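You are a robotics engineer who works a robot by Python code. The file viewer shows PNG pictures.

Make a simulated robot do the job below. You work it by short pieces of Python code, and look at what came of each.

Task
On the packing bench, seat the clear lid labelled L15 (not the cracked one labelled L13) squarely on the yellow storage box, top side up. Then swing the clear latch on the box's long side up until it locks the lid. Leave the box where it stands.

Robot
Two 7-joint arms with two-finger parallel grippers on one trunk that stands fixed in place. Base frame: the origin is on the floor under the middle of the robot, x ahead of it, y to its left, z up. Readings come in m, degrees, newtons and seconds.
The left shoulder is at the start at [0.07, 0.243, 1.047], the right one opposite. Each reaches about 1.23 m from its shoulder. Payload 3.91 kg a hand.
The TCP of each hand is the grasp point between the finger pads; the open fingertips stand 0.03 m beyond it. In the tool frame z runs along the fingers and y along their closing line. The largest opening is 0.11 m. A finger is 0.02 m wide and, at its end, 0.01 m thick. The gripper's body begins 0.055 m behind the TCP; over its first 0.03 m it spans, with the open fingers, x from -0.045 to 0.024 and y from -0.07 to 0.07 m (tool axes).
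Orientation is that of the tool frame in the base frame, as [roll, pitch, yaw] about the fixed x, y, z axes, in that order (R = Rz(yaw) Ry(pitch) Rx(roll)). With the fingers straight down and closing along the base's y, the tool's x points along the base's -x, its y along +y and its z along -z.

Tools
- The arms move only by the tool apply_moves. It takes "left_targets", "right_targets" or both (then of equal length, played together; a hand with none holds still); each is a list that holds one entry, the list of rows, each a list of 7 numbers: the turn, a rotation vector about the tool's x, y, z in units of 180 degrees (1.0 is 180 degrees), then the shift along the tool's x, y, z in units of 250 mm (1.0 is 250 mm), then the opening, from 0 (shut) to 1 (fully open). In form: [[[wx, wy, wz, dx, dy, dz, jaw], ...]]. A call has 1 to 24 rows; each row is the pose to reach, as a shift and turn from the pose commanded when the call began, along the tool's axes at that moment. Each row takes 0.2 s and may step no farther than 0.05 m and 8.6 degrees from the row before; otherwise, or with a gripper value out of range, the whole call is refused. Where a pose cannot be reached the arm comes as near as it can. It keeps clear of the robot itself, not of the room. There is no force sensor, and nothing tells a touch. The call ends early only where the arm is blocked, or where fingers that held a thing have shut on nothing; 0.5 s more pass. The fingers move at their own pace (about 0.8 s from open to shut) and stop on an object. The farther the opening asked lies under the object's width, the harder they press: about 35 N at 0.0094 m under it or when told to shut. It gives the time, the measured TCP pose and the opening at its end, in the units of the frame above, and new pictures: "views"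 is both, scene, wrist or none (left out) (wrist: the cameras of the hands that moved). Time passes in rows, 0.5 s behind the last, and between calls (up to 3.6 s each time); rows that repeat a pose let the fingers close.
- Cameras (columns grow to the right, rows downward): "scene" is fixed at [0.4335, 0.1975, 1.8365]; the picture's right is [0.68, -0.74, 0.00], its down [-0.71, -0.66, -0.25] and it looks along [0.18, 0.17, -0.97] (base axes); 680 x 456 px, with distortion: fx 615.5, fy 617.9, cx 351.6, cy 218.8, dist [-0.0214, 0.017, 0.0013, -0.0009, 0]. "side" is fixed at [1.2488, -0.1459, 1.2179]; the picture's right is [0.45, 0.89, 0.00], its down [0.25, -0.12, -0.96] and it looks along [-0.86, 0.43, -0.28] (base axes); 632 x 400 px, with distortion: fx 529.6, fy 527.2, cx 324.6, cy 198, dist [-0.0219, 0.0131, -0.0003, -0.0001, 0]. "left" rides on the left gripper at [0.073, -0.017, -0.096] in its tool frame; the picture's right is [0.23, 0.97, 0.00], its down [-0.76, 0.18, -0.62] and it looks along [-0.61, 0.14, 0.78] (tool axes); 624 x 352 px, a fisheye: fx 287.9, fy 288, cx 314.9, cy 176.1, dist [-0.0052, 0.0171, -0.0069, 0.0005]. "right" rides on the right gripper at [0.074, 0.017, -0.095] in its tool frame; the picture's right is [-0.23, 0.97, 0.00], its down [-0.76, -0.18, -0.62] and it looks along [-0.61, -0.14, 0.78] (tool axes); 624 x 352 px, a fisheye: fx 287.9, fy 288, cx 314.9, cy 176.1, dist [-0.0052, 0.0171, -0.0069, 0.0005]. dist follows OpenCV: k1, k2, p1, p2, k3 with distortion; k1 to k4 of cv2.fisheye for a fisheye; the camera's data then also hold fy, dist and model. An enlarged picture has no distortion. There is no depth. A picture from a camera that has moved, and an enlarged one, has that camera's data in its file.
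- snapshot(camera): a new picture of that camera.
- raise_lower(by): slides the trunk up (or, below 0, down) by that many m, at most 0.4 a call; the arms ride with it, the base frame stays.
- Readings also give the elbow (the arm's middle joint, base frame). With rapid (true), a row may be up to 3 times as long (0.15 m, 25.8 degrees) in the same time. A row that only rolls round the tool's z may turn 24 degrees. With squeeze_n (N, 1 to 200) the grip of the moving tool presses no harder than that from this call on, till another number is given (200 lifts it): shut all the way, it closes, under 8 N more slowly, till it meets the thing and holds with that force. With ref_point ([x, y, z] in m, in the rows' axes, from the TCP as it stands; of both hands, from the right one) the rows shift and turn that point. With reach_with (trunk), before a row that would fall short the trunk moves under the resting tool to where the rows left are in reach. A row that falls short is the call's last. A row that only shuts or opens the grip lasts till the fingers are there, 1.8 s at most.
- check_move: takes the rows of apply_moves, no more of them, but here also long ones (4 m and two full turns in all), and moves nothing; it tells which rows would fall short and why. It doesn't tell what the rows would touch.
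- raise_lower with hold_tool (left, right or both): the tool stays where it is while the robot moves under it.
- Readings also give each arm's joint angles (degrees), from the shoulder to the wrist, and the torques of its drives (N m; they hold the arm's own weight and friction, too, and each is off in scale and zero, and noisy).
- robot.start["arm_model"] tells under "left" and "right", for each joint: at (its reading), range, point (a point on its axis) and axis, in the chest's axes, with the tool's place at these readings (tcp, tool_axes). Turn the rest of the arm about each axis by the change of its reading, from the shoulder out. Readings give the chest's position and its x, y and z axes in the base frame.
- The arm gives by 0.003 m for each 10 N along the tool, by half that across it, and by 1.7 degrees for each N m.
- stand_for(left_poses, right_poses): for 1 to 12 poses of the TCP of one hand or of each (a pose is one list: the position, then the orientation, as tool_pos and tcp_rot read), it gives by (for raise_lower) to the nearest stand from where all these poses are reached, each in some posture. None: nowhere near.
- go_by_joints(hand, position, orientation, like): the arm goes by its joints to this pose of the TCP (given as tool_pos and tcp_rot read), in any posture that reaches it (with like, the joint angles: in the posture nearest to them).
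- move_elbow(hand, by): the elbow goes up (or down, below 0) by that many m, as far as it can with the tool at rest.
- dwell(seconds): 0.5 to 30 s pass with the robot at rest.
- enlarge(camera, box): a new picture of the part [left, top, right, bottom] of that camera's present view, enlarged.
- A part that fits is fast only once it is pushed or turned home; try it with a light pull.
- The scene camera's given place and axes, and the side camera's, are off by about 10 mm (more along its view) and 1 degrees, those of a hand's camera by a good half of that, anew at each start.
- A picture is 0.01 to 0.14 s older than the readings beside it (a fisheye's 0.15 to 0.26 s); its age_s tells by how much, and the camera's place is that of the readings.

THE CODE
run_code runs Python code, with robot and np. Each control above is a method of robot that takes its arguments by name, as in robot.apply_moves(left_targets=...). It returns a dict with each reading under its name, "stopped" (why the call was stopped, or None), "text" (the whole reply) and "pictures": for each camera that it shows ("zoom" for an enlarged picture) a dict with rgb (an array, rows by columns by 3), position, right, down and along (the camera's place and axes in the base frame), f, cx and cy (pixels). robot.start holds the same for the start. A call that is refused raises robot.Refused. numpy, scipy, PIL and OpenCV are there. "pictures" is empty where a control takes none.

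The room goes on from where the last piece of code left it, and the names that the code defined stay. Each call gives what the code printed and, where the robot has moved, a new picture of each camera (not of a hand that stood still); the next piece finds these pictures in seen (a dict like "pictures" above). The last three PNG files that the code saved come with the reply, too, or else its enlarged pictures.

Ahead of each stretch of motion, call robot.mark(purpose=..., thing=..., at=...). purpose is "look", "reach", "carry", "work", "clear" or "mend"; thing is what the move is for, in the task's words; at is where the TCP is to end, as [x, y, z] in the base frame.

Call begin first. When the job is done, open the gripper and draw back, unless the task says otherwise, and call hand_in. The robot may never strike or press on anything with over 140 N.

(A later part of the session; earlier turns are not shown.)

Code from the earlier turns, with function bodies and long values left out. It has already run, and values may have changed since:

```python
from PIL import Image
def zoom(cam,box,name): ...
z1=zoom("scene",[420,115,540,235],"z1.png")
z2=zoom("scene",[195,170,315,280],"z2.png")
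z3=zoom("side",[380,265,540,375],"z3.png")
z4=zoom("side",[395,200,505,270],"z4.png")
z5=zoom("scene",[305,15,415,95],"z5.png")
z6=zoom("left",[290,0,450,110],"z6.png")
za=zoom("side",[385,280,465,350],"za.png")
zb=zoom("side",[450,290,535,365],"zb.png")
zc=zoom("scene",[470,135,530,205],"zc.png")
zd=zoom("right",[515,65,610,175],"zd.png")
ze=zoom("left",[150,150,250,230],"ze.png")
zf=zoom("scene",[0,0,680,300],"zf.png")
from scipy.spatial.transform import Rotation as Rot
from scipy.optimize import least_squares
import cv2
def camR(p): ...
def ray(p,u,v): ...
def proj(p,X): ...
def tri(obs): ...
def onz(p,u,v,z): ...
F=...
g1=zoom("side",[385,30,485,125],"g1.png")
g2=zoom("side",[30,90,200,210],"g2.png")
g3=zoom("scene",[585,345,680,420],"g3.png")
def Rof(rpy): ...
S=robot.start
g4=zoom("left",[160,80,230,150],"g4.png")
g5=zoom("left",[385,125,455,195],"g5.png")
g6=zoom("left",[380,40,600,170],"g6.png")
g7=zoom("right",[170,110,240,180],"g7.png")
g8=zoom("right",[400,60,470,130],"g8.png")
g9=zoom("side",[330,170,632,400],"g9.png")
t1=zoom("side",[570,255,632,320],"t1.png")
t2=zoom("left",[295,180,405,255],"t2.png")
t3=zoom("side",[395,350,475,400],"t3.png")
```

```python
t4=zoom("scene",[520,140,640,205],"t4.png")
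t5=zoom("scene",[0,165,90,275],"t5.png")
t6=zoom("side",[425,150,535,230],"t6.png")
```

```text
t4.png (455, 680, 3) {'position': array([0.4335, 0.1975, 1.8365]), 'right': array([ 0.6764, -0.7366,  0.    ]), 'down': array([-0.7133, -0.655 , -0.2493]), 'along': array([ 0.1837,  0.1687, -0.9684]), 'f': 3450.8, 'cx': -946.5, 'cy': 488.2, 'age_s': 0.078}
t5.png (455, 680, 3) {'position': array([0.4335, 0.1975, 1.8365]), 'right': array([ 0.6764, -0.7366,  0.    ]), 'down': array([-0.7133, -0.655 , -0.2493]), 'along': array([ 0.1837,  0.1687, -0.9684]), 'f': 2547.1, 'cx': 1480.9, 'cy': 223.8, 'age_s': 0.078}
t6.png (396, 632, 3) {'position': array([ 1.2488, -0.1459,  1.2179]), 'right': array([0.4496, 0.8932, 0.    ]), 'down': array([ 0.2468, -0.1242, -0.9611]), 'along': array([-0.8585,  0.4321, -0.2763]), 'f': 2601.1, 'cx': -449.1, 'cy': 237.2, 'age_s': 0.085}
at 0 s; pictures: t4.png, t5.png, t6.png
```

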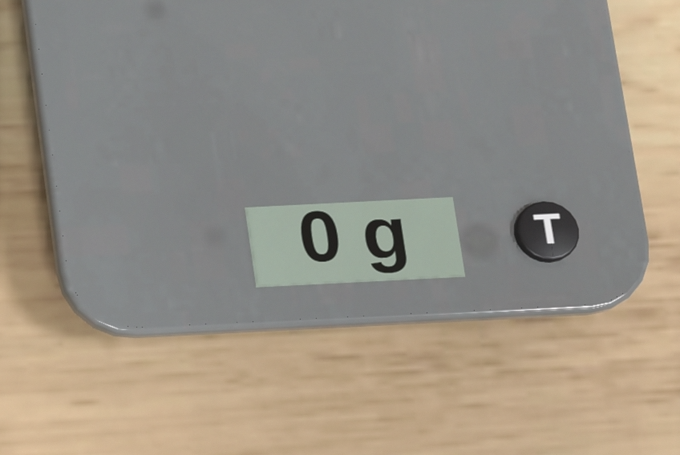

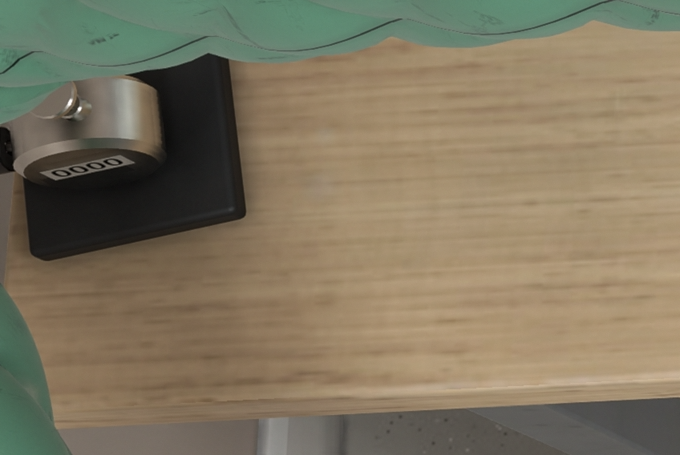

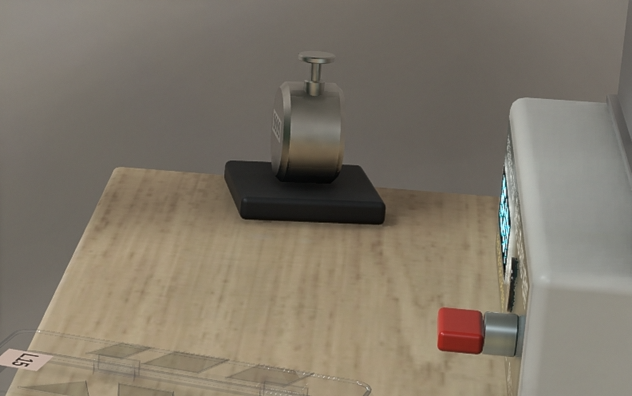

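```python
for p in (z1,z2,z5,zc,zf,g3,t4,t5): p['cam']='scene'
for p in (z3,z4,za,zb,g1,g2,g9,t1,t3,t6): p['cam']='side'
for p in (z6,ze,g4,g5,g6,t2): p['cam']='left'
for p in (zd,g7,g8): p['cam']='right'
for k,p in S['pictures'].items(): p['cam']=k
def zoom(cam,box,name=None):
    r=robot.enlarge(camera=cam,box=[int(round(b)) for b in box])
    p=r["pictures"]["zoom"];p['cam']=cam
    if name: Image.fromarray(p["rgb"]).save(name)
    return p
F.update({
'c1':[(z5,486,239),(t1,468,269),(t2,137,381)],
'c2':[(z5,422,211),(t1,499,241),(t2,199,381)],
'c3':[(z5,361,232),(t1,453,203),(t2,237,351)],
'c4':[(z5,302,176),(t1,530,184),(t2,307,367)],
'c5':[(z5,562,339),(t1,313,291),(t2,32,346)],
'm1':[(z5,112,174),(t1,494,93),(t2,468,315)],
'm2':[(z5,174,175),(t1,504,122),(t2,414,331)],
'm3':[(z5,172,238),(t1,411,109),(t2,392,289)],
'm4':[(z5,110,236),(t1,402,81),(t2,446,272)],
'd1':[(t4,245,208),(t3,383,301)],
'd2':[(t4,256,287),(t3,194,265)],
'w1':[(t5,236,209),(t6,241,200)],
})
def tp(h,v,St=S): return np.array(St[h+'_tool_pos'])+Rof(St[h+'_tcp_rot'])@np.array(v)
K=[ # known points: pic,u,v,X,sigma(m)
(g4,399,207,tp('left',[.01,-.055,.03]),.0005),(g4,406,461,tp('left',[-.01,-.055,.03]),.0005),
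(g5,260,175,tp('left',[.01,.055,.03]),.0005),(g5,141,400,tp('left',[-.01,.055,.03]),.0005),
(g7,341,186,tp('right',[.01,-.055,.03]),.0005),(g7,468,420,tp('right',[-.01,-.055,.03]),.0005),
(g8,203,228,tp('right',[.01,.055,.03]),.0005),(g8,196,490,tp('right',[-.01,.055,.03]),.0005),
(g1,188,350,tp('left',[0,-.06,.03]),.001),(g1,424.5,337,tp('left',[0,.06,.03]),.001),
(g2,154,346,tp('right',[0,-.06,.03]),.001),(g2,528,307,tp('right',[0,.06,.03]),.001),
(z2,578,214,tp('left',[0,-.065,.03]),.0015),(g3,140,187,tp('right',[0,.065,.03]),.0015),
]
CAMS=['scene','side','left','right']
SIG={'scene':(0.008,0.008,0.012,1.0),'side':(0.008,0.008,0.012,1.0),'left':(0.005,0.005,0.006,0.6),'right':(0.005,0.005,0.006,0.6)}
CAL={c:np.zeros(6) for c in CAMS}
def cor(p,cal=None):
    c=(cal or CAL)[p['cam']];R=camR(p);q=dict(p)
    q['position']=np.array(p['position'])+R@c[:3]
    R2=R@Rot.from_rotvec(c[3:]).as_matrix()
    q['right'],q['down'],q['along']=R2[:,0],R2[:,1],R2[:,2];return q
def bundle(F,K,extra=None,verbose=True):
    names=list(F);X0=np.array([tri([(cor(p),u,v) for p,u,v in F[n]])[0] for n in names])
    x0=np.r_[np.concatenate([CAL[c] for c in CAMS]),X0.ravel()]
    def res(x,show=False):
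        cal={c:x[6*i:6*i+6] for i,c in enumerate(CAMS)};X=x[24:].reshape(-1,3);r=[];cache={}
        def cp(p):
            if id(p) not in cache: cache[id(p)]=cor(p,cal)
            return cache[id(p)]
        for n,P in zip(names,X):
            es=[]
            for p,u,v in F[n]:
                q=cp(p);d=(P-q['position'])@q['along'];e=(proj(q,P)[0]-[u,v])*d/q['f'];r+=list(e/0.0005);es.append(np.linalg.norm(e))
            if show: print(n,P,np.round(np.array(es)*1000,2))
        for p,u,v,P,s in K:
            q=cp(p);d=(P-q['position'])@q['along'];e=(proj(q,P)[0]-[u,v])*d/q['f'];r+=list(e/s)
            if show: print(p['cam'],np.round(e*1000,2))
        for c in CAMS:
            s=SIG[c];r+=list(cal[c][:3]/s[:3]);r+=list(np.degrees(cal[c][3:])/s[3])
        if extra: r+=list(extra(dict(zip(names,X))))
        return np.array(r)
    sol=least_squares(res,x0,x_scale=0.01,loss='soft_l1',f_scale=2)
    res(sol.x,verbose)
    for i,c in enumerate(CAMS):
        CAL[c]=sol.x[6*i:6*i+6];print(c,CAL[c][:3]*1000,np.degrees(CAL[c][3:]))
    return dict(zip(names,sol.x[24:].reshape(-1,3)))
def extra(X):
    r=[]
    for grp in (['lab1','lab2','lab3','lab4','m1','m2','m3','m4'],['hA_far','hA_near','hB_far','hB_near'],['lA_far','lA_near','lB_far','lB_near']):
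        z=np.array([X[n][2] for n in grp]);r+=list((z-z.mean())/0.0005)
    return r
PT=bundle(F,K,extra)
```

```text
hA_far [0.7863 0.3388 0.9089] [0.3  0.33 0.36 0.29]
hA_near [0.7711 0.322  0.9085] [0.38 0.28 0.29 0.17]
hB_far [0.7404 0.289  0.9087] [0.13 0.15 0.27 0.02]
hB_near [0.7252 0.2722 0.9083] [0.17 0.22 0.4 ]
lA_far [0.8583 0.2578 0.9062] [0.13 0.11]
lA_near [0.8441 0.2421 0.9061] [0.21 0.22]
lB_far [0.8267 0.2231 0.9062] [0.17 0.16]
lB_near [0.8127 0.2076 0.9062] [0.1  0.09]
lab1 [0.4723 0.4725 0.9001] [0.78 0.76 0.1 ]
lab2 [0.4837 0.4558 0.9002] [0.27 0.17 0.18]
lab3 [0.4686 0.4452 0.8999] [0.56 0.48 0.08]
lab4 [0.4571 0.4624 0.9   ] [0.46 0.24 0.15]
c1 [0.8572 0.5094 0.8993] [0.31 0.39 0.38]
c2 [0.8514 0.5294 0.8995] [0.19 0.11 0.27]
c3 [0.8341 0.5381 0.8996] [0.01 0.07 0.08]
c4 [0.836  0.5632 0.8999] [0.15 0.21 0.28]
c5 [0.8478 0.471  0.8989] [0.2  0.49 0.34]
m1 [0.7987 0.6057 0.9003] [0.25 0.07 0.47]
m2 [0.8107 0.5917 0.9   ] [0.16 0.04 0.15]
m3 [0.7949 0.5784 0.8997] [0.15 0.28 0.64]
m4 [0.7829 0.5923 0.9   ] [0.21 0.07 0.31]
d1 [0.8999 0.1659 0.8991] [0.03 0.03]
d2 [0.883  0.1491 0.899 ] [0.17 0.16]
w1 [0.2958 0.7241 0.8913] [0.32 0.31]
left [ 0.35 -0.06]
left [0.39 0.44]
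left [ 0.06 -0.32]
left [-0.36  0.25]
right [-0.11 -0.18]
right [0.34 0.35]
right [-0.18 -0.47]
right [-0.11  0.26]
side [-0.62 -0.18]
side [-0.66 -0.59]
side [ 0.58 -0.16]
side [-0.94 -0.09]
scene [0.03 0.52]
scene [0.55 0.14]
scene [-3.3343 -5.085   0.4642] [-0.2232  0.0221  0.524 ]
side [ 0.1415 -6.3569 -1.5239] [ 0.1516  0.2962 -0.1768]
left [3.6074 1.2372 2.0659] [ 0.111  -0.1041 -0.1037]
right [1.1792 8.5318 5.9943] [-0.4027  0.22    0.6326]
at 0 s; pictures: none, as the robot has not moved
```

```python
def rect(p,O,e1,e2,r1,r2,res=0.0002,grid=0.01,name=None,gain=None):
    q=cor(p)
    s=np.arange(r1[0],r1[1],res);t=np.arange(r2[1],r2[0],-res)
    Sg,Tg=np.meshgrid(s,t);X=np.array(O)+Sg.reshape(-1,1)*np.array(e1)+Tg.reshape(-1,1)*np.array(e2)
    uv=proj(q,X).reshape(len(t),len(s),2).astype(np.float32)
    im=cv2.remap(p['rgb'],uv[...,0],uv[...,1],cv2.INTER_CUBIC)
    if gain:
        bl=cv2.GaussianBlur(im,(0,0),15).astype(float);im=np.clip(bl+gain*(im-bl),0,255).astype(np.uint8)
    im=np.ascontiguousarray(im);ov=im.copy()
    if grid:
        for g in np.arange(np.ceil(r1[0]/grid),r1[1]/grid):
            x=int(round((g*grid-r1[0])/res));cv2.line(ov,(x,0),(x,len(t)),(0,0,255),1)
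        for g in np.arange(np.ceil(r2[0]/grid),r2[1]/grid):
            y=int(round((r2[1]-g*grid)/res));cv2.line(ov,(0,y),(len(s),y),(0,0,255),1)
        im=cv2.addWeighted(ov,0.25,im,0.75,0)
        for g in np.arange(np.ceil(r1[0]/grid),r1[1]/grid):
            x=int(round((g*grid-r1[0])/res));cv2.putText(im,str(int(round(g*grid*1000))),(x+1,10),0,0.35,(255,0,0),1)
        for g in np.arange(np.ceil(r2[0]/grid),r2[1]/grid):
            y=int(round((r2[1]-g*grid)/res));cv2.putText(im,str(int(round(g*grid*1000))),(0,y-1),0,0.35,(255,0,0),1)
    if name: Image.fromarray(im).save(name)
    return im
def ab(yaw):
    y=np.radians(yaw);return np.array([np.cos(y),np.sin(y),0]),np.array([np.sin(y),-np.cos(y),0])
Z=np.array([0,0,1.])
a,b=ab(47.6)
H=np.mean([PT[n] for n in ['hA_far','hA_near','hB_far','hB_near']],0);L=np.mean([PT[n] for n in ['lA_far','lA_near','lB_far','lB_near']],0)
print(H,L,(L-H)@a,(L-H)@b)
def T(*o):
    X,r=tri([(cor(p),u,v) for p,u,v in o]);return X,np.round(np.array(r)*1000,2)
O=(H+L)/2;O[2]=0
i1=rect(z1,O+Z*0.909,b,a,(-0.07,0.11),(-0.1,0.1),name='r1.png')
i2=rect(z3,O+Z*0.909,b,a,(-0.07,0.11),(-0.1,0.1),name='r2.png')
i3=rect(zd,O+Z*0.909,b,a,(-0.07,0.11),(-0.1,0.1),name='r3.png')
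```

```text
[0.7558 0.3055 0.9086] [0.8355 0.2327 0.9062] -2.5963492737730587e-05 0.10797469135964743
at 0 s; pictures: r1.png, r2.png, r3.png
```

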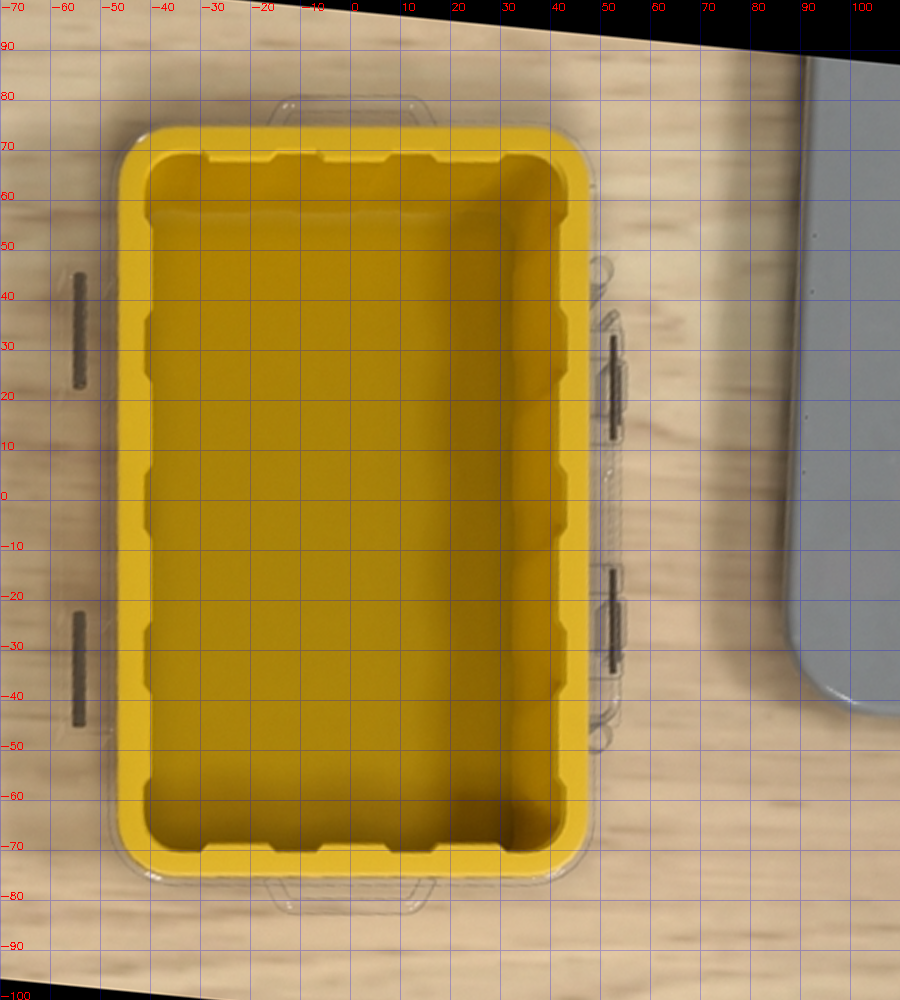

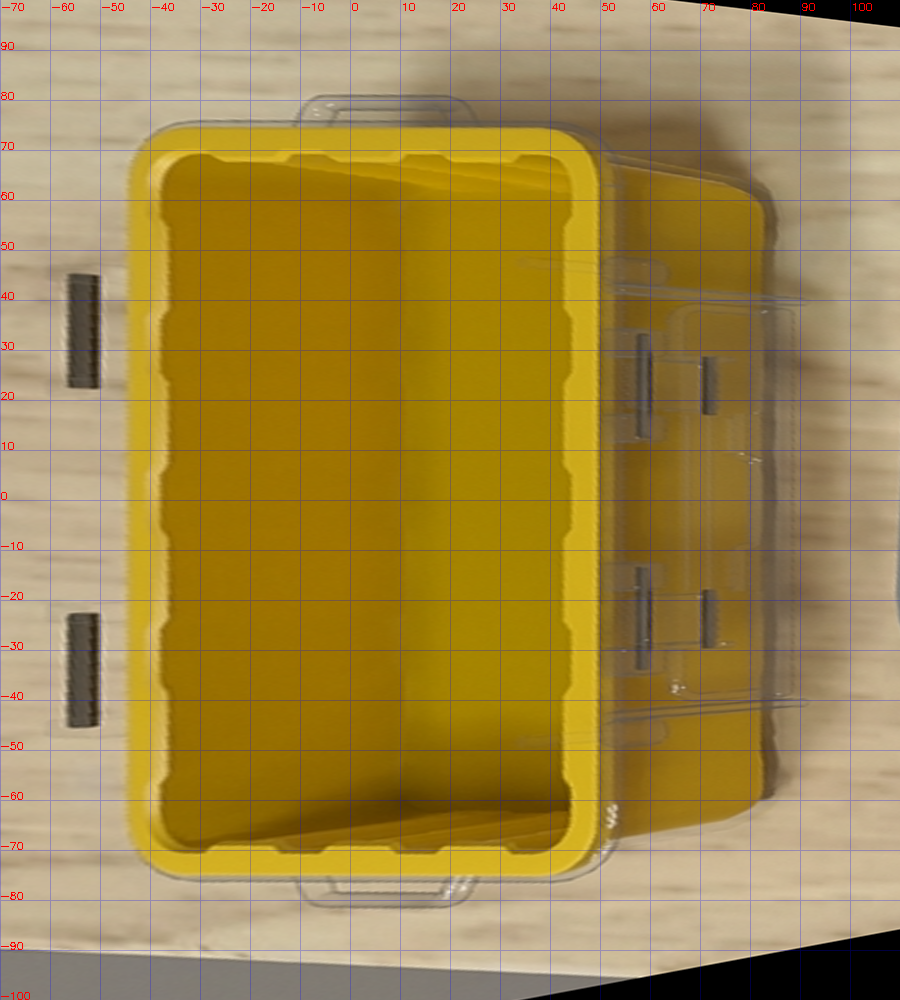

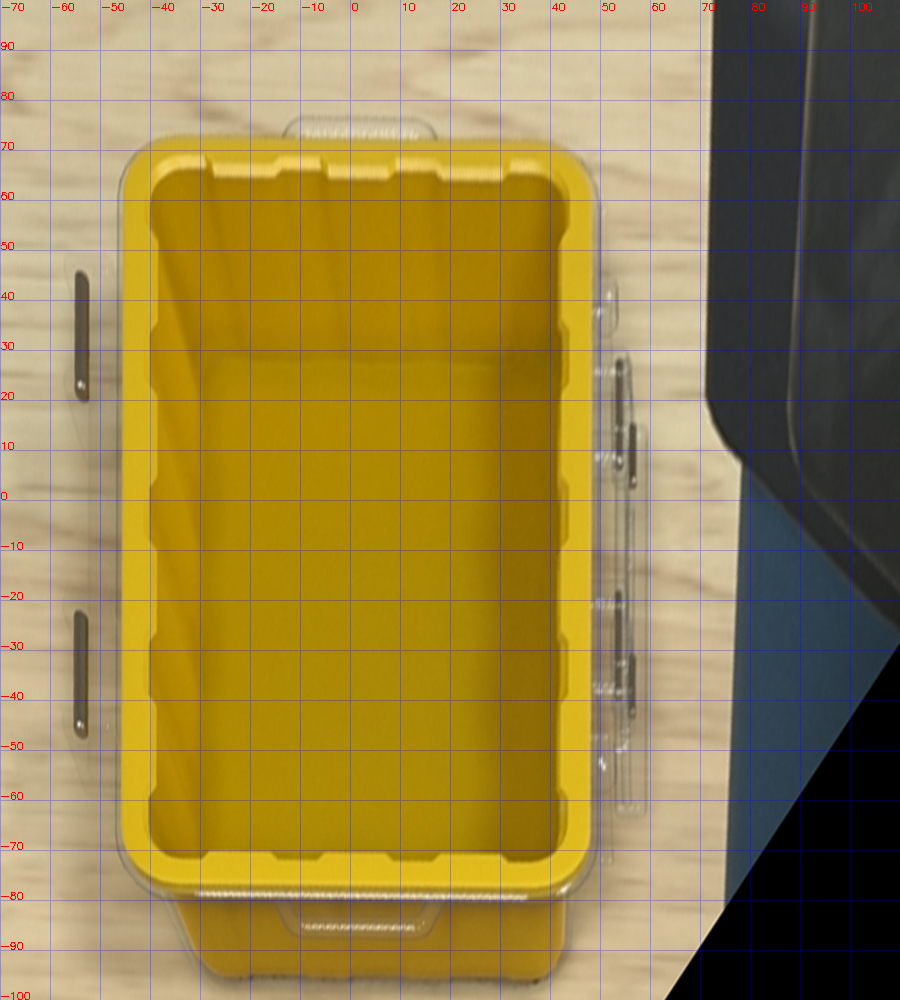

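```python
zl=zoom("side",[410,305,505,365])
i1=rect(zl,O+b*0.055,a,Z,(-0.06,0.06),(0.865,0.925),res=0.0001,grid=0.005,name='r1.png',gain=2.5)
Lc=np.mean([PT['lab%d'%i] for i in (1,2,3,4)],0)
la,lb=ab(35)
O2=Lc+la*0.055;O2[2]=0
i2=rect(z6,O2+Z*0.885,lb,la,(-0.08,0.08),(-0.1,0.1),name='r2.png',gain=2.5)
i3=rect(z2,O2+Z*0.885,lb,la,(-0.08,0.08),(-0.1,0.1),name='r3.png',gain=2.5)
```

```text
at 0 s; pictures: r1.png, r2.png, r3.png
```

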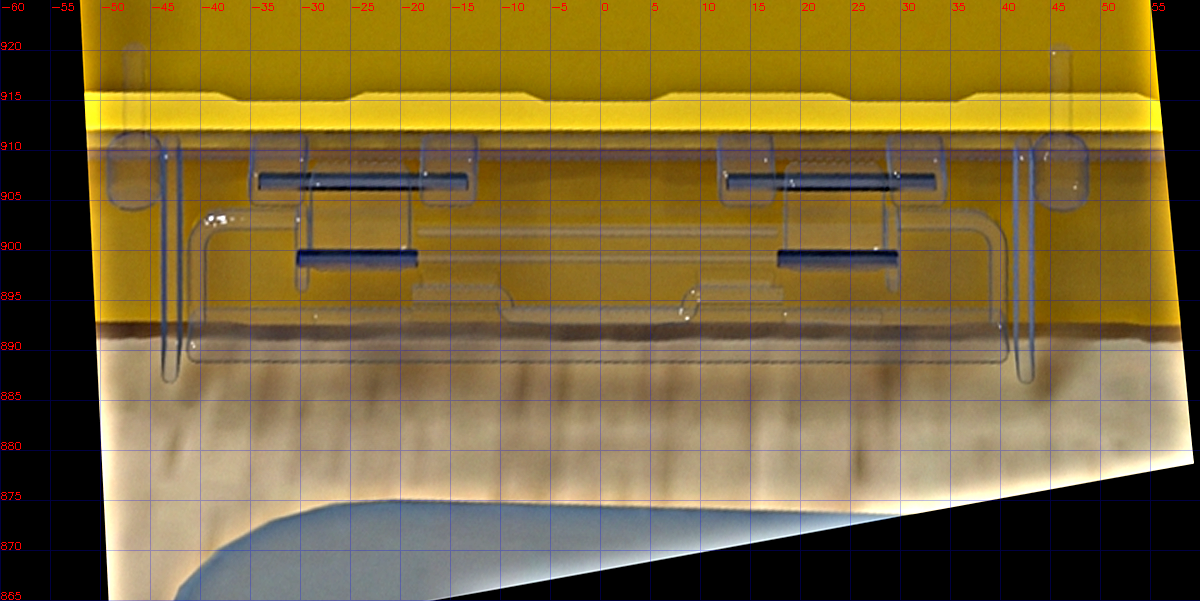

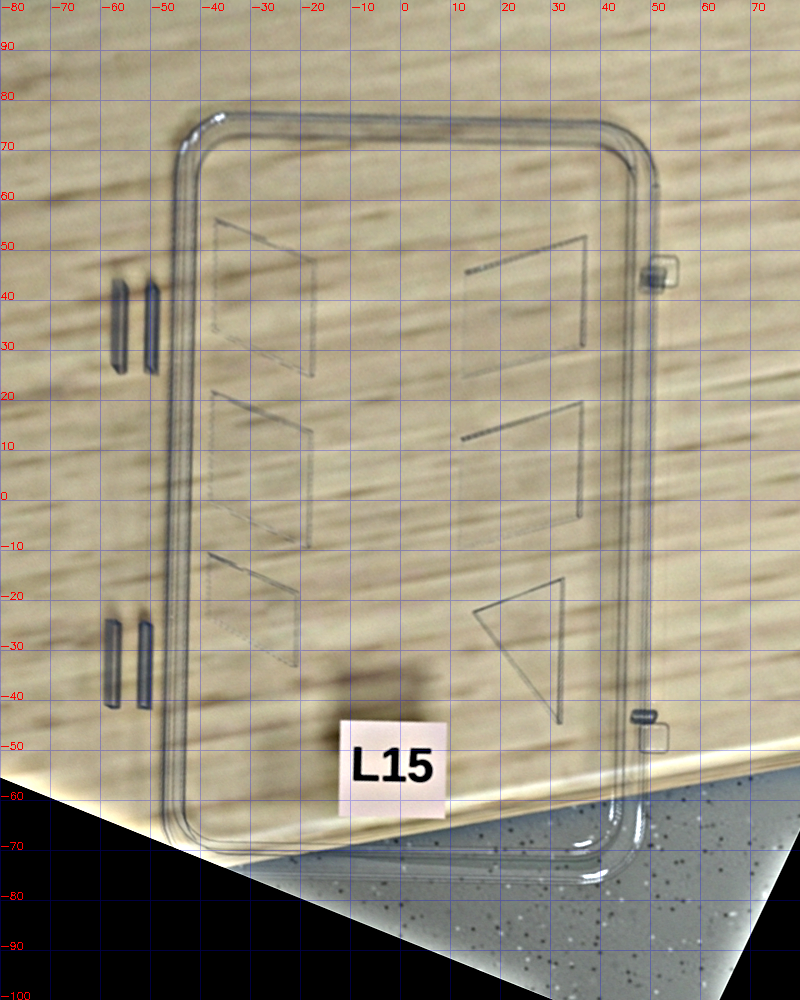

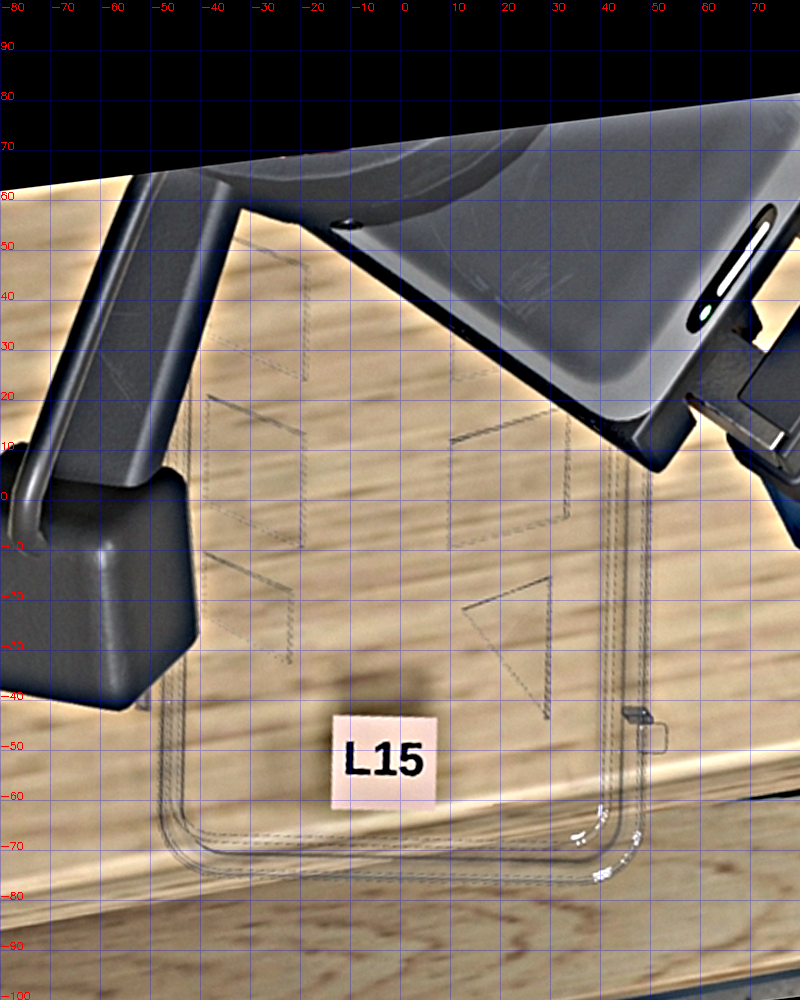

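```python
zr=zoom("right",[522,125,568,168],'r1.png')
im=zr['rgb'];bl=cv2.GaussianBlur(im,(0,0),12).astype(float);Image.fromarray(np.clip(bl+2*(im-bl),0,255).astype(np.uint8)).resize((1248,1248),Image.BICUBIC).save('r1.png')
la,lb=ab(33.8)
LC=O2+ab(35)[1]*0.0015+ab(35)[0]*0.0003
print(LC)
rect(z4,LC+lb*0.0485,la,Z,(-0.085,0.085),(0.865,0.945),res=0.00015,grid=0.005,name='r2.png',gain=2.5)
# bench height by texture matching between scene and side / left
sa=zoom("scene",[320,130,440,230]);sb=zoom("side",[410,235,560,300]);sc=zoom("left",[220,70,350,190])
def hp(im):
    g=cv2.cvtColor(im,cv2.COLOR_RGB2GRAY).astype(np.float32);return cv2.GaussianBlur(g,(0,0),1.5)-cv2.GaussianBlur(g,(0,0),8)
c0=onz(cor(sa),340,228,0.88);c0[2]=0
for z in np.arange(0.872,0.888,0.001):
    ims=[hp(rect(p,c0+Z*z,b,a,(-0.05,0.05),(-0.05,0.05),res=0.0004,grid=None))[20:-20,20:-20].ravel() for p in (sa,sb,sc)]
    C=np.corrcoef(ims);print(round(z,4),C[0,1].round(3),C[0,2].round(3),C[1,2].round(3))
```

```text
[0.5166 0.4895 0.    ]
0.872 -0.02 0.663 -0.015
0.873 -0.055 0.717 -0.018
0.874 -0.059 0.772 -0.051
0.875 -0.03 0.826 -0.065
0.876 -0.005 0.876 -0.016
0.877 0.025 0.92 0.019
0.878 0.101 0.956 0.077
0.879 0.248 0.981 0.219
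0.88 0.383 0.991 0.38
0.881 0.394 0.985 0.387
0.882 0.282 0.963 0.215
0.883 0.17 0.927 0.085
0.884 0.094 0.879 -0.0
0.885 0.031 0.823 -0.06
0.886 -0.029 0.763 -0.102
0.887 -0.11 0.701 -0.139
0.888 -0.13 0.639 -0.1
at 0 s; pictures: r1.png, r2.png
```

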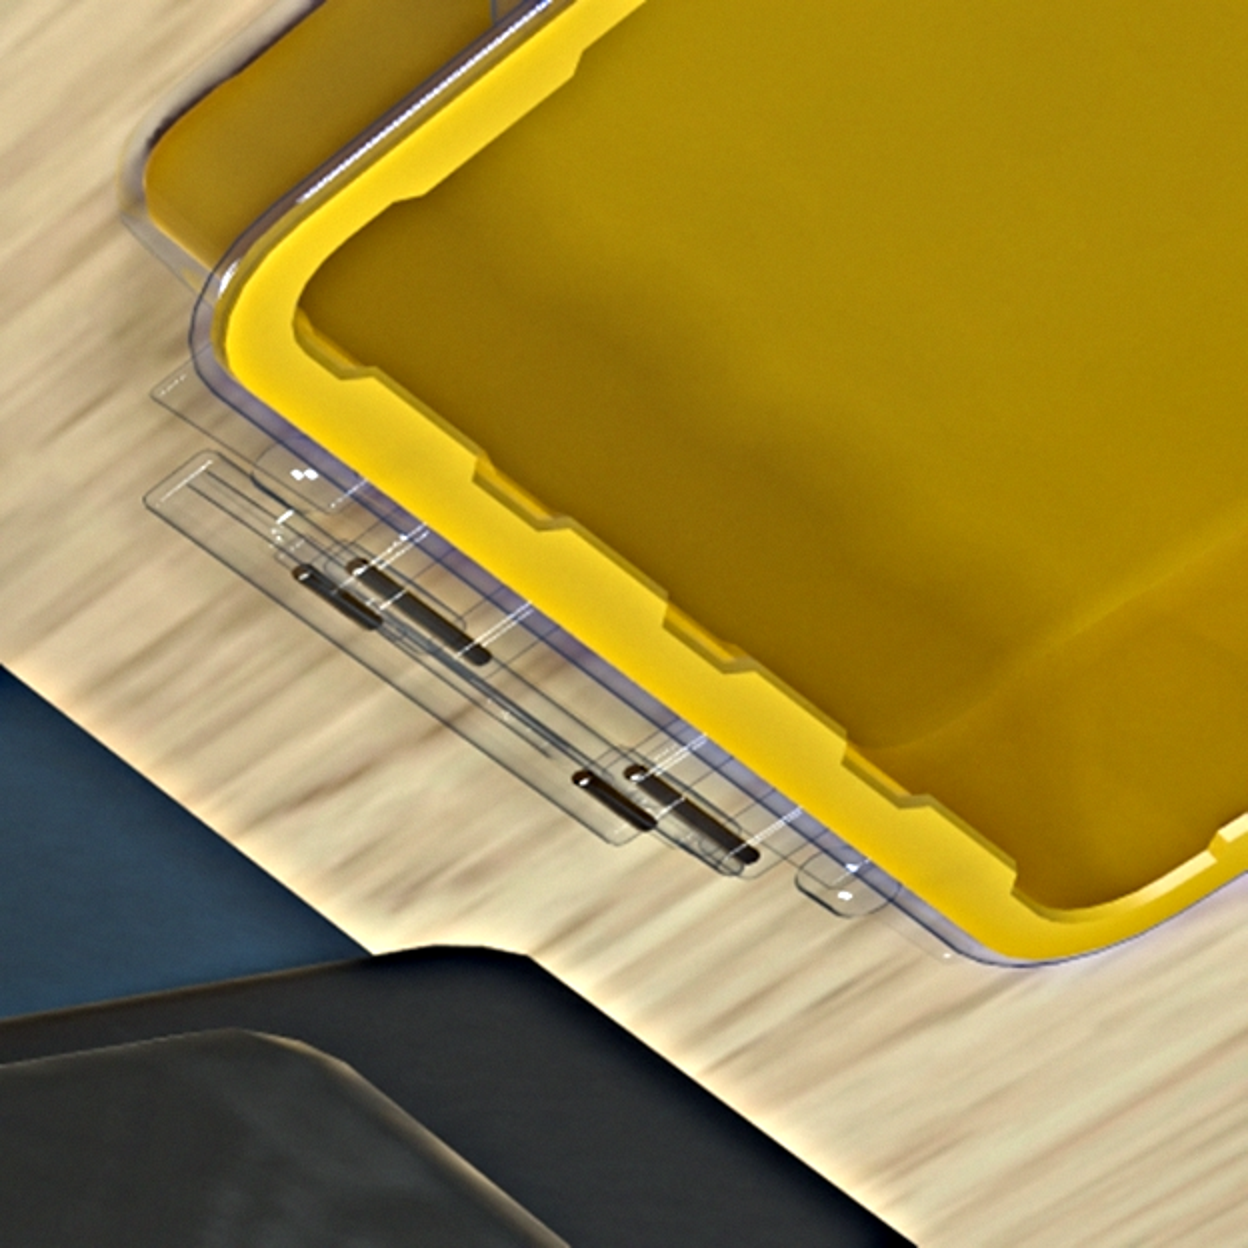

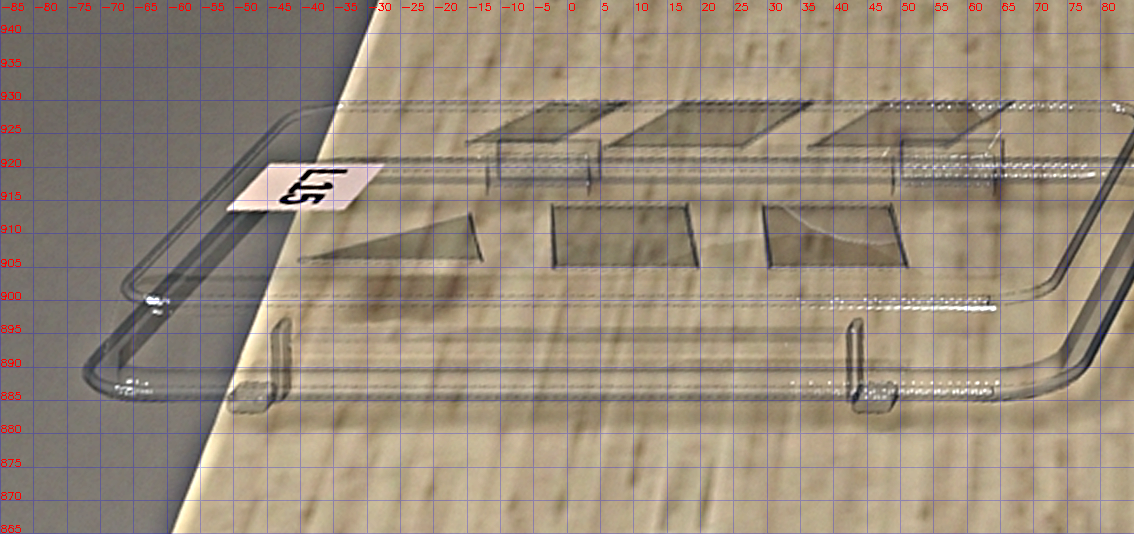

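```python
ZB=0.8803
sc0=cor(S['pictures']['scene'])
print('wall foot',onz(sc0,72,290,0),onz(sc0,68,380,0))
print('bench corner',onz(cor(t6),114,168,ZB))
print('counter top',T((t6,316,55),(t5,45,100)))
print('valve',T((t6,458,310),(z6,455,552)))
CMD={h:(np.array(S[h+'_tool_pos']),Rof([180,0,180])) for h in ('left','right')}
JAW={'left':1.0,'right':1.0}
LAST=S
def Rdown(yaw,tilt=0):
    # fingers down, tool x toward -a; tilt>0 leans the hand's body toward +b
    aa,bb=ab(yaw)
    return Rot.from_rotvec(aa*np.radians(tilt)).as_matrix()@Rof([180,0,180+yaw])
print(Rdown(47.6,40)[:,2],b)
def rows_of(h,poses):
    P0,R0=CMD[h];rows=[]
    for P,R,j in poses:
        rows.append([float(x) for x in np.r_[Rot.from_matrix(R0.T@R).as_rotvec()/np.pi,R0.T@(P-P0)/0.25,j]])
    return rows
def ease(n): 
    t=np.arange(1,n+1)/n;return 0.5*(t+(3*t**2-2*t**3))
def slerp(R0,R1,s): return R0@Rot.from_rotvec(s*Rot.from_matrix(R0.T@R1).as_rotvec()).as_matrix()
def line(h,P1,R1=None,j1=None,n=5,frm=None,via=None):
    P0,R0,j0=frm if frm else (*CMD[h],JAW[h])
    R1=R0 if R1 is None else R1;j1=j0 if j1 is None else j1;P1=np.array(P1);out=[]
    for s in ease(n):
        pts=[P0]+[np.array(v) for v in (via or [])]+[P1]
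        while len(pts)>1: pts=[(1-s)*p+s*q for p,q in zip(pts[:-1],pts[1:])]
        out.append((pts[0],slerp(R0,R1,s),j0+(j1-j0)*s))
    return out
def go(left=None,right=None,check=False,**kw):
    global LAST
    args={}
    if left: args['left_targets']=[rows_of('left',left)]
    if right: args['right_targets']=[rows_of('right',right)]
    if check:
        r=robot.check_move(**args);print(r['text']);return r
    r=robot.apply_moves(**args,**kw);LAST=r
    for h,ps in (('left',left),('right',right)):
        if ps:
            CMD[h]=(ps[-1][0],ps[-1][1]);JAW[h]=ps[-1][2]
            print(h,'pos',r[h+'_tool_pos'],'err mm',(np.array(r[h+'_tool_pos'])-CMD[h][0])*1000,'rot err',np.degrees(Rot.from_matrix(Rof(r[h+'_tcp_rot'])@CMD[h][1].T).as_rotvec()),'open',r[h+'_opening'])
            print('  q',r[h+'_joint angles'],'tau',r[h+'_joint torques'],'elbow',r[h+'_elbow'])
    print('t',r['time'],'stopped',r['stopped'],'chest',r['chest position'])
    if r['stopped']: print(r['text'])
    return r
path=line('left',LC+Z*0.975,Rdown(33.8),n=8,via=[LC+Z*1.07])
go(left=path,check=True)
def pose6(P,R): return [float(x) for x in np.r_[P,Rot.from_matrix(R).as_euler('xyz',degrees=True)]]
print(robot.stand_for(left_poses=[pose6(LC+Z*0.9165,Rdown(33.8)),pose6(O+Z*0.94,Rdown(47.6)),pose6(O+a*0.02-b*0.035+Z*0.95,Rdown(47.6,-40))],right_poses=[pose6(O-a*0.02+b*0.05+Z*0.93,Rdown(47.6,40))])['text'])
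```

```text
wall foot [0.0537 0.9944 0.    ] [-0.1281  0.8071  0.    ]
bench corner [0.1833 0.7359 0.8803]
counter top (array([0.2873, 0.7711, 0.958 ]), array([1.38, 1.38]))
valve (array([0.5763, 0.5754, 0.9331]), array([1.99, 1.99]))
[-0.4747  0.4334 -0.766 ] [ 0.7385 -0.6743  0.    ]
every row is in reach
by: 0.0
at 0 s; pictures: scene, side
```

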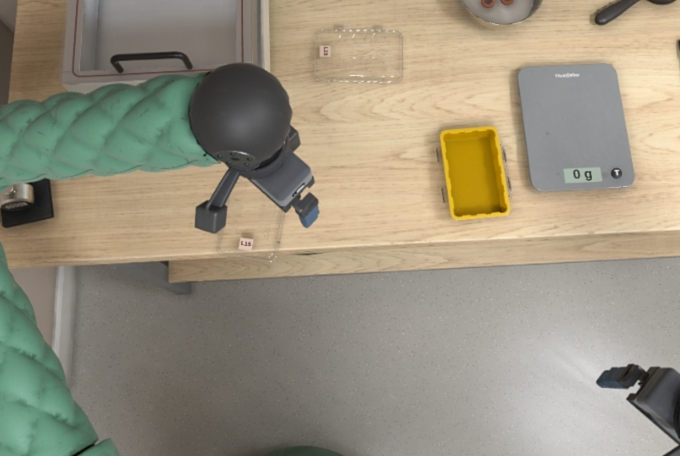

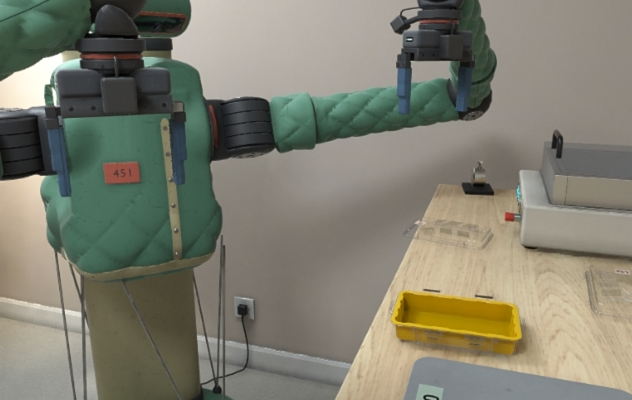

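```python
robot.mark(purpose="reach",thing="clear lid labelled L15",at=[float(x) for x in LC+Z*0.9165])
r=go(left=path)
```

```text
left pos [0.5144, 0.4888, 0.9763] err mm [-2.1756 -0.6735  1.3   ] rot err [-0.1113  0.1662  0.    ] open 0.11
  q [96.7, 88.5, -80.6, 129.1, 100.2, -102.1, 75.4] tau [17.69, -7.56, 16.64, -3.26, -0.12, 0.18, 0.14] elbow [0.1187, 0.7801, 1.0622]
t 2.8 stopped None chest [0.0079, 0.0026, 1.0467]
at 3 s; pictures: scene, left, side
```

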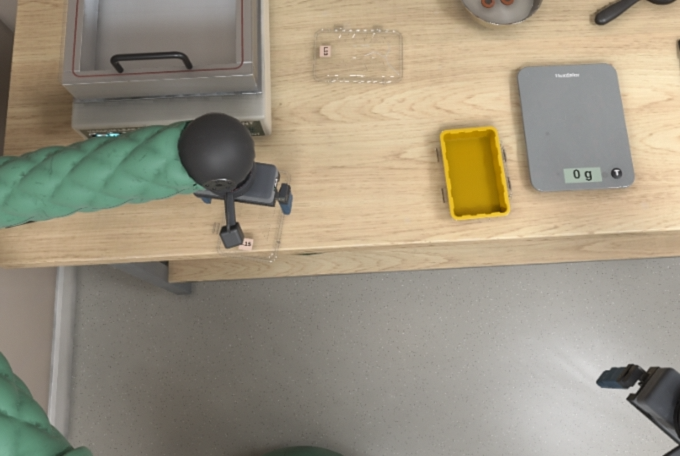

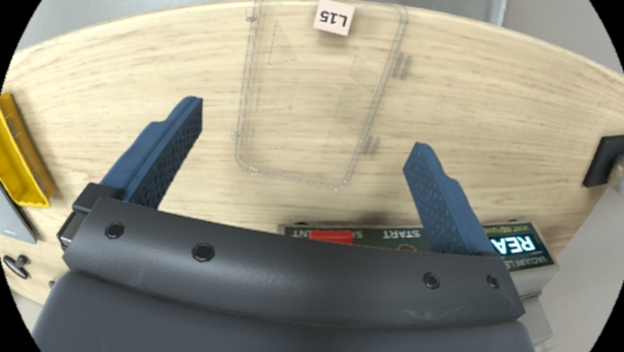

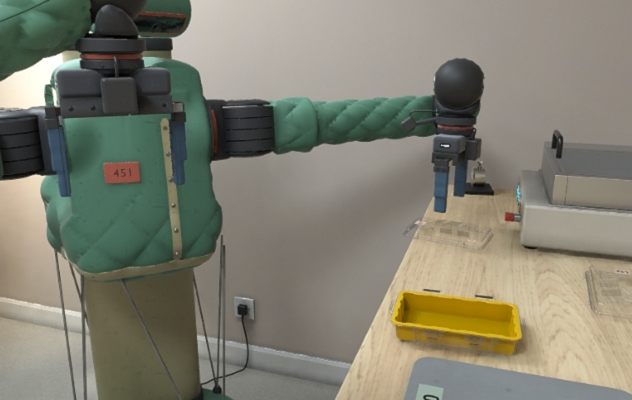

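```python
print(r['text'])
s=robot.snapshot(camera='left');print(s['text'])
y1=zoom("left",[220,0,430,200],'r1.png');print(y1['position'])
rect(y1,LC+Z*0.8862,lb,la,(-0.08,0.08),(-0.09,0.09),name='r2.png',gain=2.5)
y2=zoom("side",[400,150,500,255])
rect(y2,LC+lb*0.065,la,Z,(-0.085,0.085),(0.865,1.0),res=0.0002,grid=0.005,name='r3.png',gain=1.5)
```

```text
time: 2.8
left_tool_pos: [0.5144, 0.4888, 0.9763]
left_tcp_rot: [-180.0, -0.2, -146.2]
left_opening: 0.11
left_joint angles: [96.7, 88.5, -80.6, 129.1, 100.2, -102.1, 75.4]
left_joint torques: [17.69, -7.56, 16.64, -3.26, -0.12, 0.18, 0.14]
left_elbow: [0.1187, 0.7801, 1.0622]
right_tool_pos: [0.6348, -0.0853, 1.1008]
right_tcp_rot: [-179.9, -0.2, -180.0]
right_opening: 0.1101
right_joint angles: [91.3, 35.3, -62.3, 114.3, -76.7, 115.2, -97.8]
right_joint torques: [53.04, -0.94, 20.33, -1.76, -0.28, -0.12, 0.23]
right_elbow: [0.5297, -0.5308, 1.0748]
left joints allow a turn about the tool's z of: [240.0, -90.0]
trunk travel left (down, up): [-0.492, 0.448]
chest position: [0.0079, 0.0026, 1.0467]
chest axes: [[1.0, 0.0, -0.0075], [-0.0001, 1.0, -0.0026], [0.0075, 0.0026, 1.0]]
taken
[0.4648 0.4345 1.0723]
at 3 s; pictures: r1.png, r2.png, r3.png
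```

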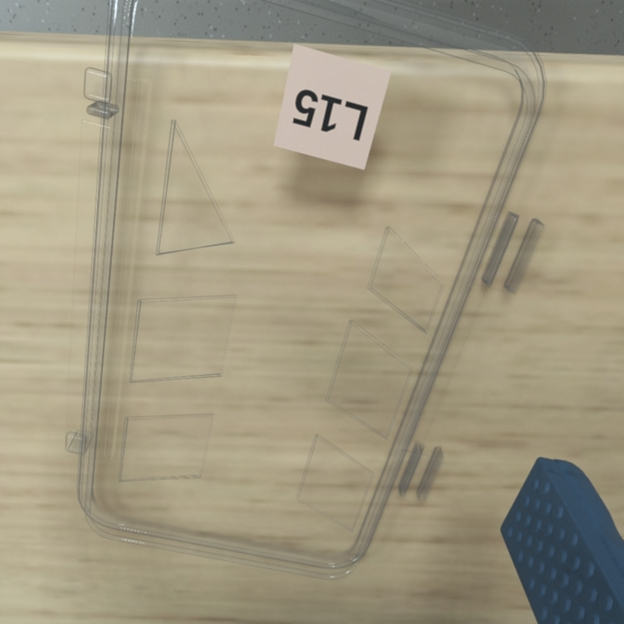

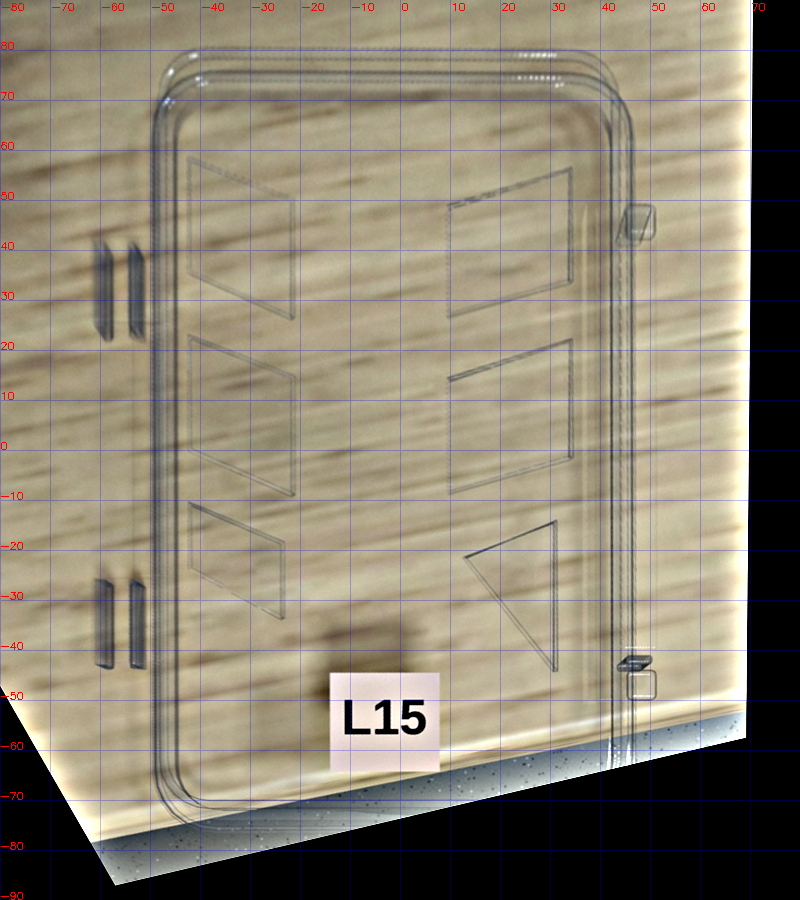

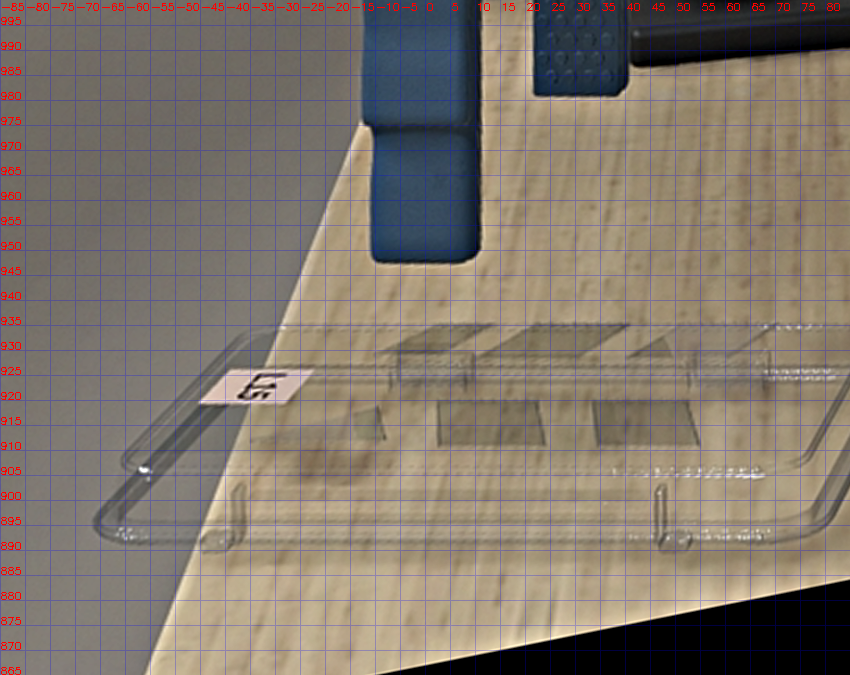

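```python
def sync(h):
    CMD[h]=(np.array(LAST[h+'_tool_pos']),CMD[h][1])
sync('left')
G=LC-la*0.0003-lb*0.0003+Z*0.9163
path=line('left',G,n=5)
path+= [(G,path[-1][1],1.0),(G,path[-1][1],0.0)]
r=go(left=path,squeeze_n=15)
y3=zoom("side",[400,185,500,255])
rect(y3,LC+lb*0.0485,la,Z,(-0.085,0.085),(0.865,0.96),res=0.00015,grid=0.005,name='r1.png',gain=2)
y4=zoom("left",[150,0,480,260],'r2.png')
rect(y4,LC+Z*0.8862,lb,la,(-0.08,0.08),(-0.09,0.09),name='r3.png',gain=2.5)
```

```text
left pos [0.5173, 0.4894, 0.9172] err mm [ 1.1405 -0.1559  0.9   ] rot err [-0.0282  0.2218 -0.0002] open 0.1027
  q [91.6, 89.5, -83.1, 130.1, 95.3, -96.4, 74.6] tau [16.53, -3.79, 16.7, -2.9, -0.27, 0.0, 0.39] elbow [0.1124, 0.7838, 1.0535]
t 4.9 stopped None chest [0.0076, 0.0025, 1.0468]
at 5 s; pictures: scene, left, side, r1.png, r2.png, r3.png
```

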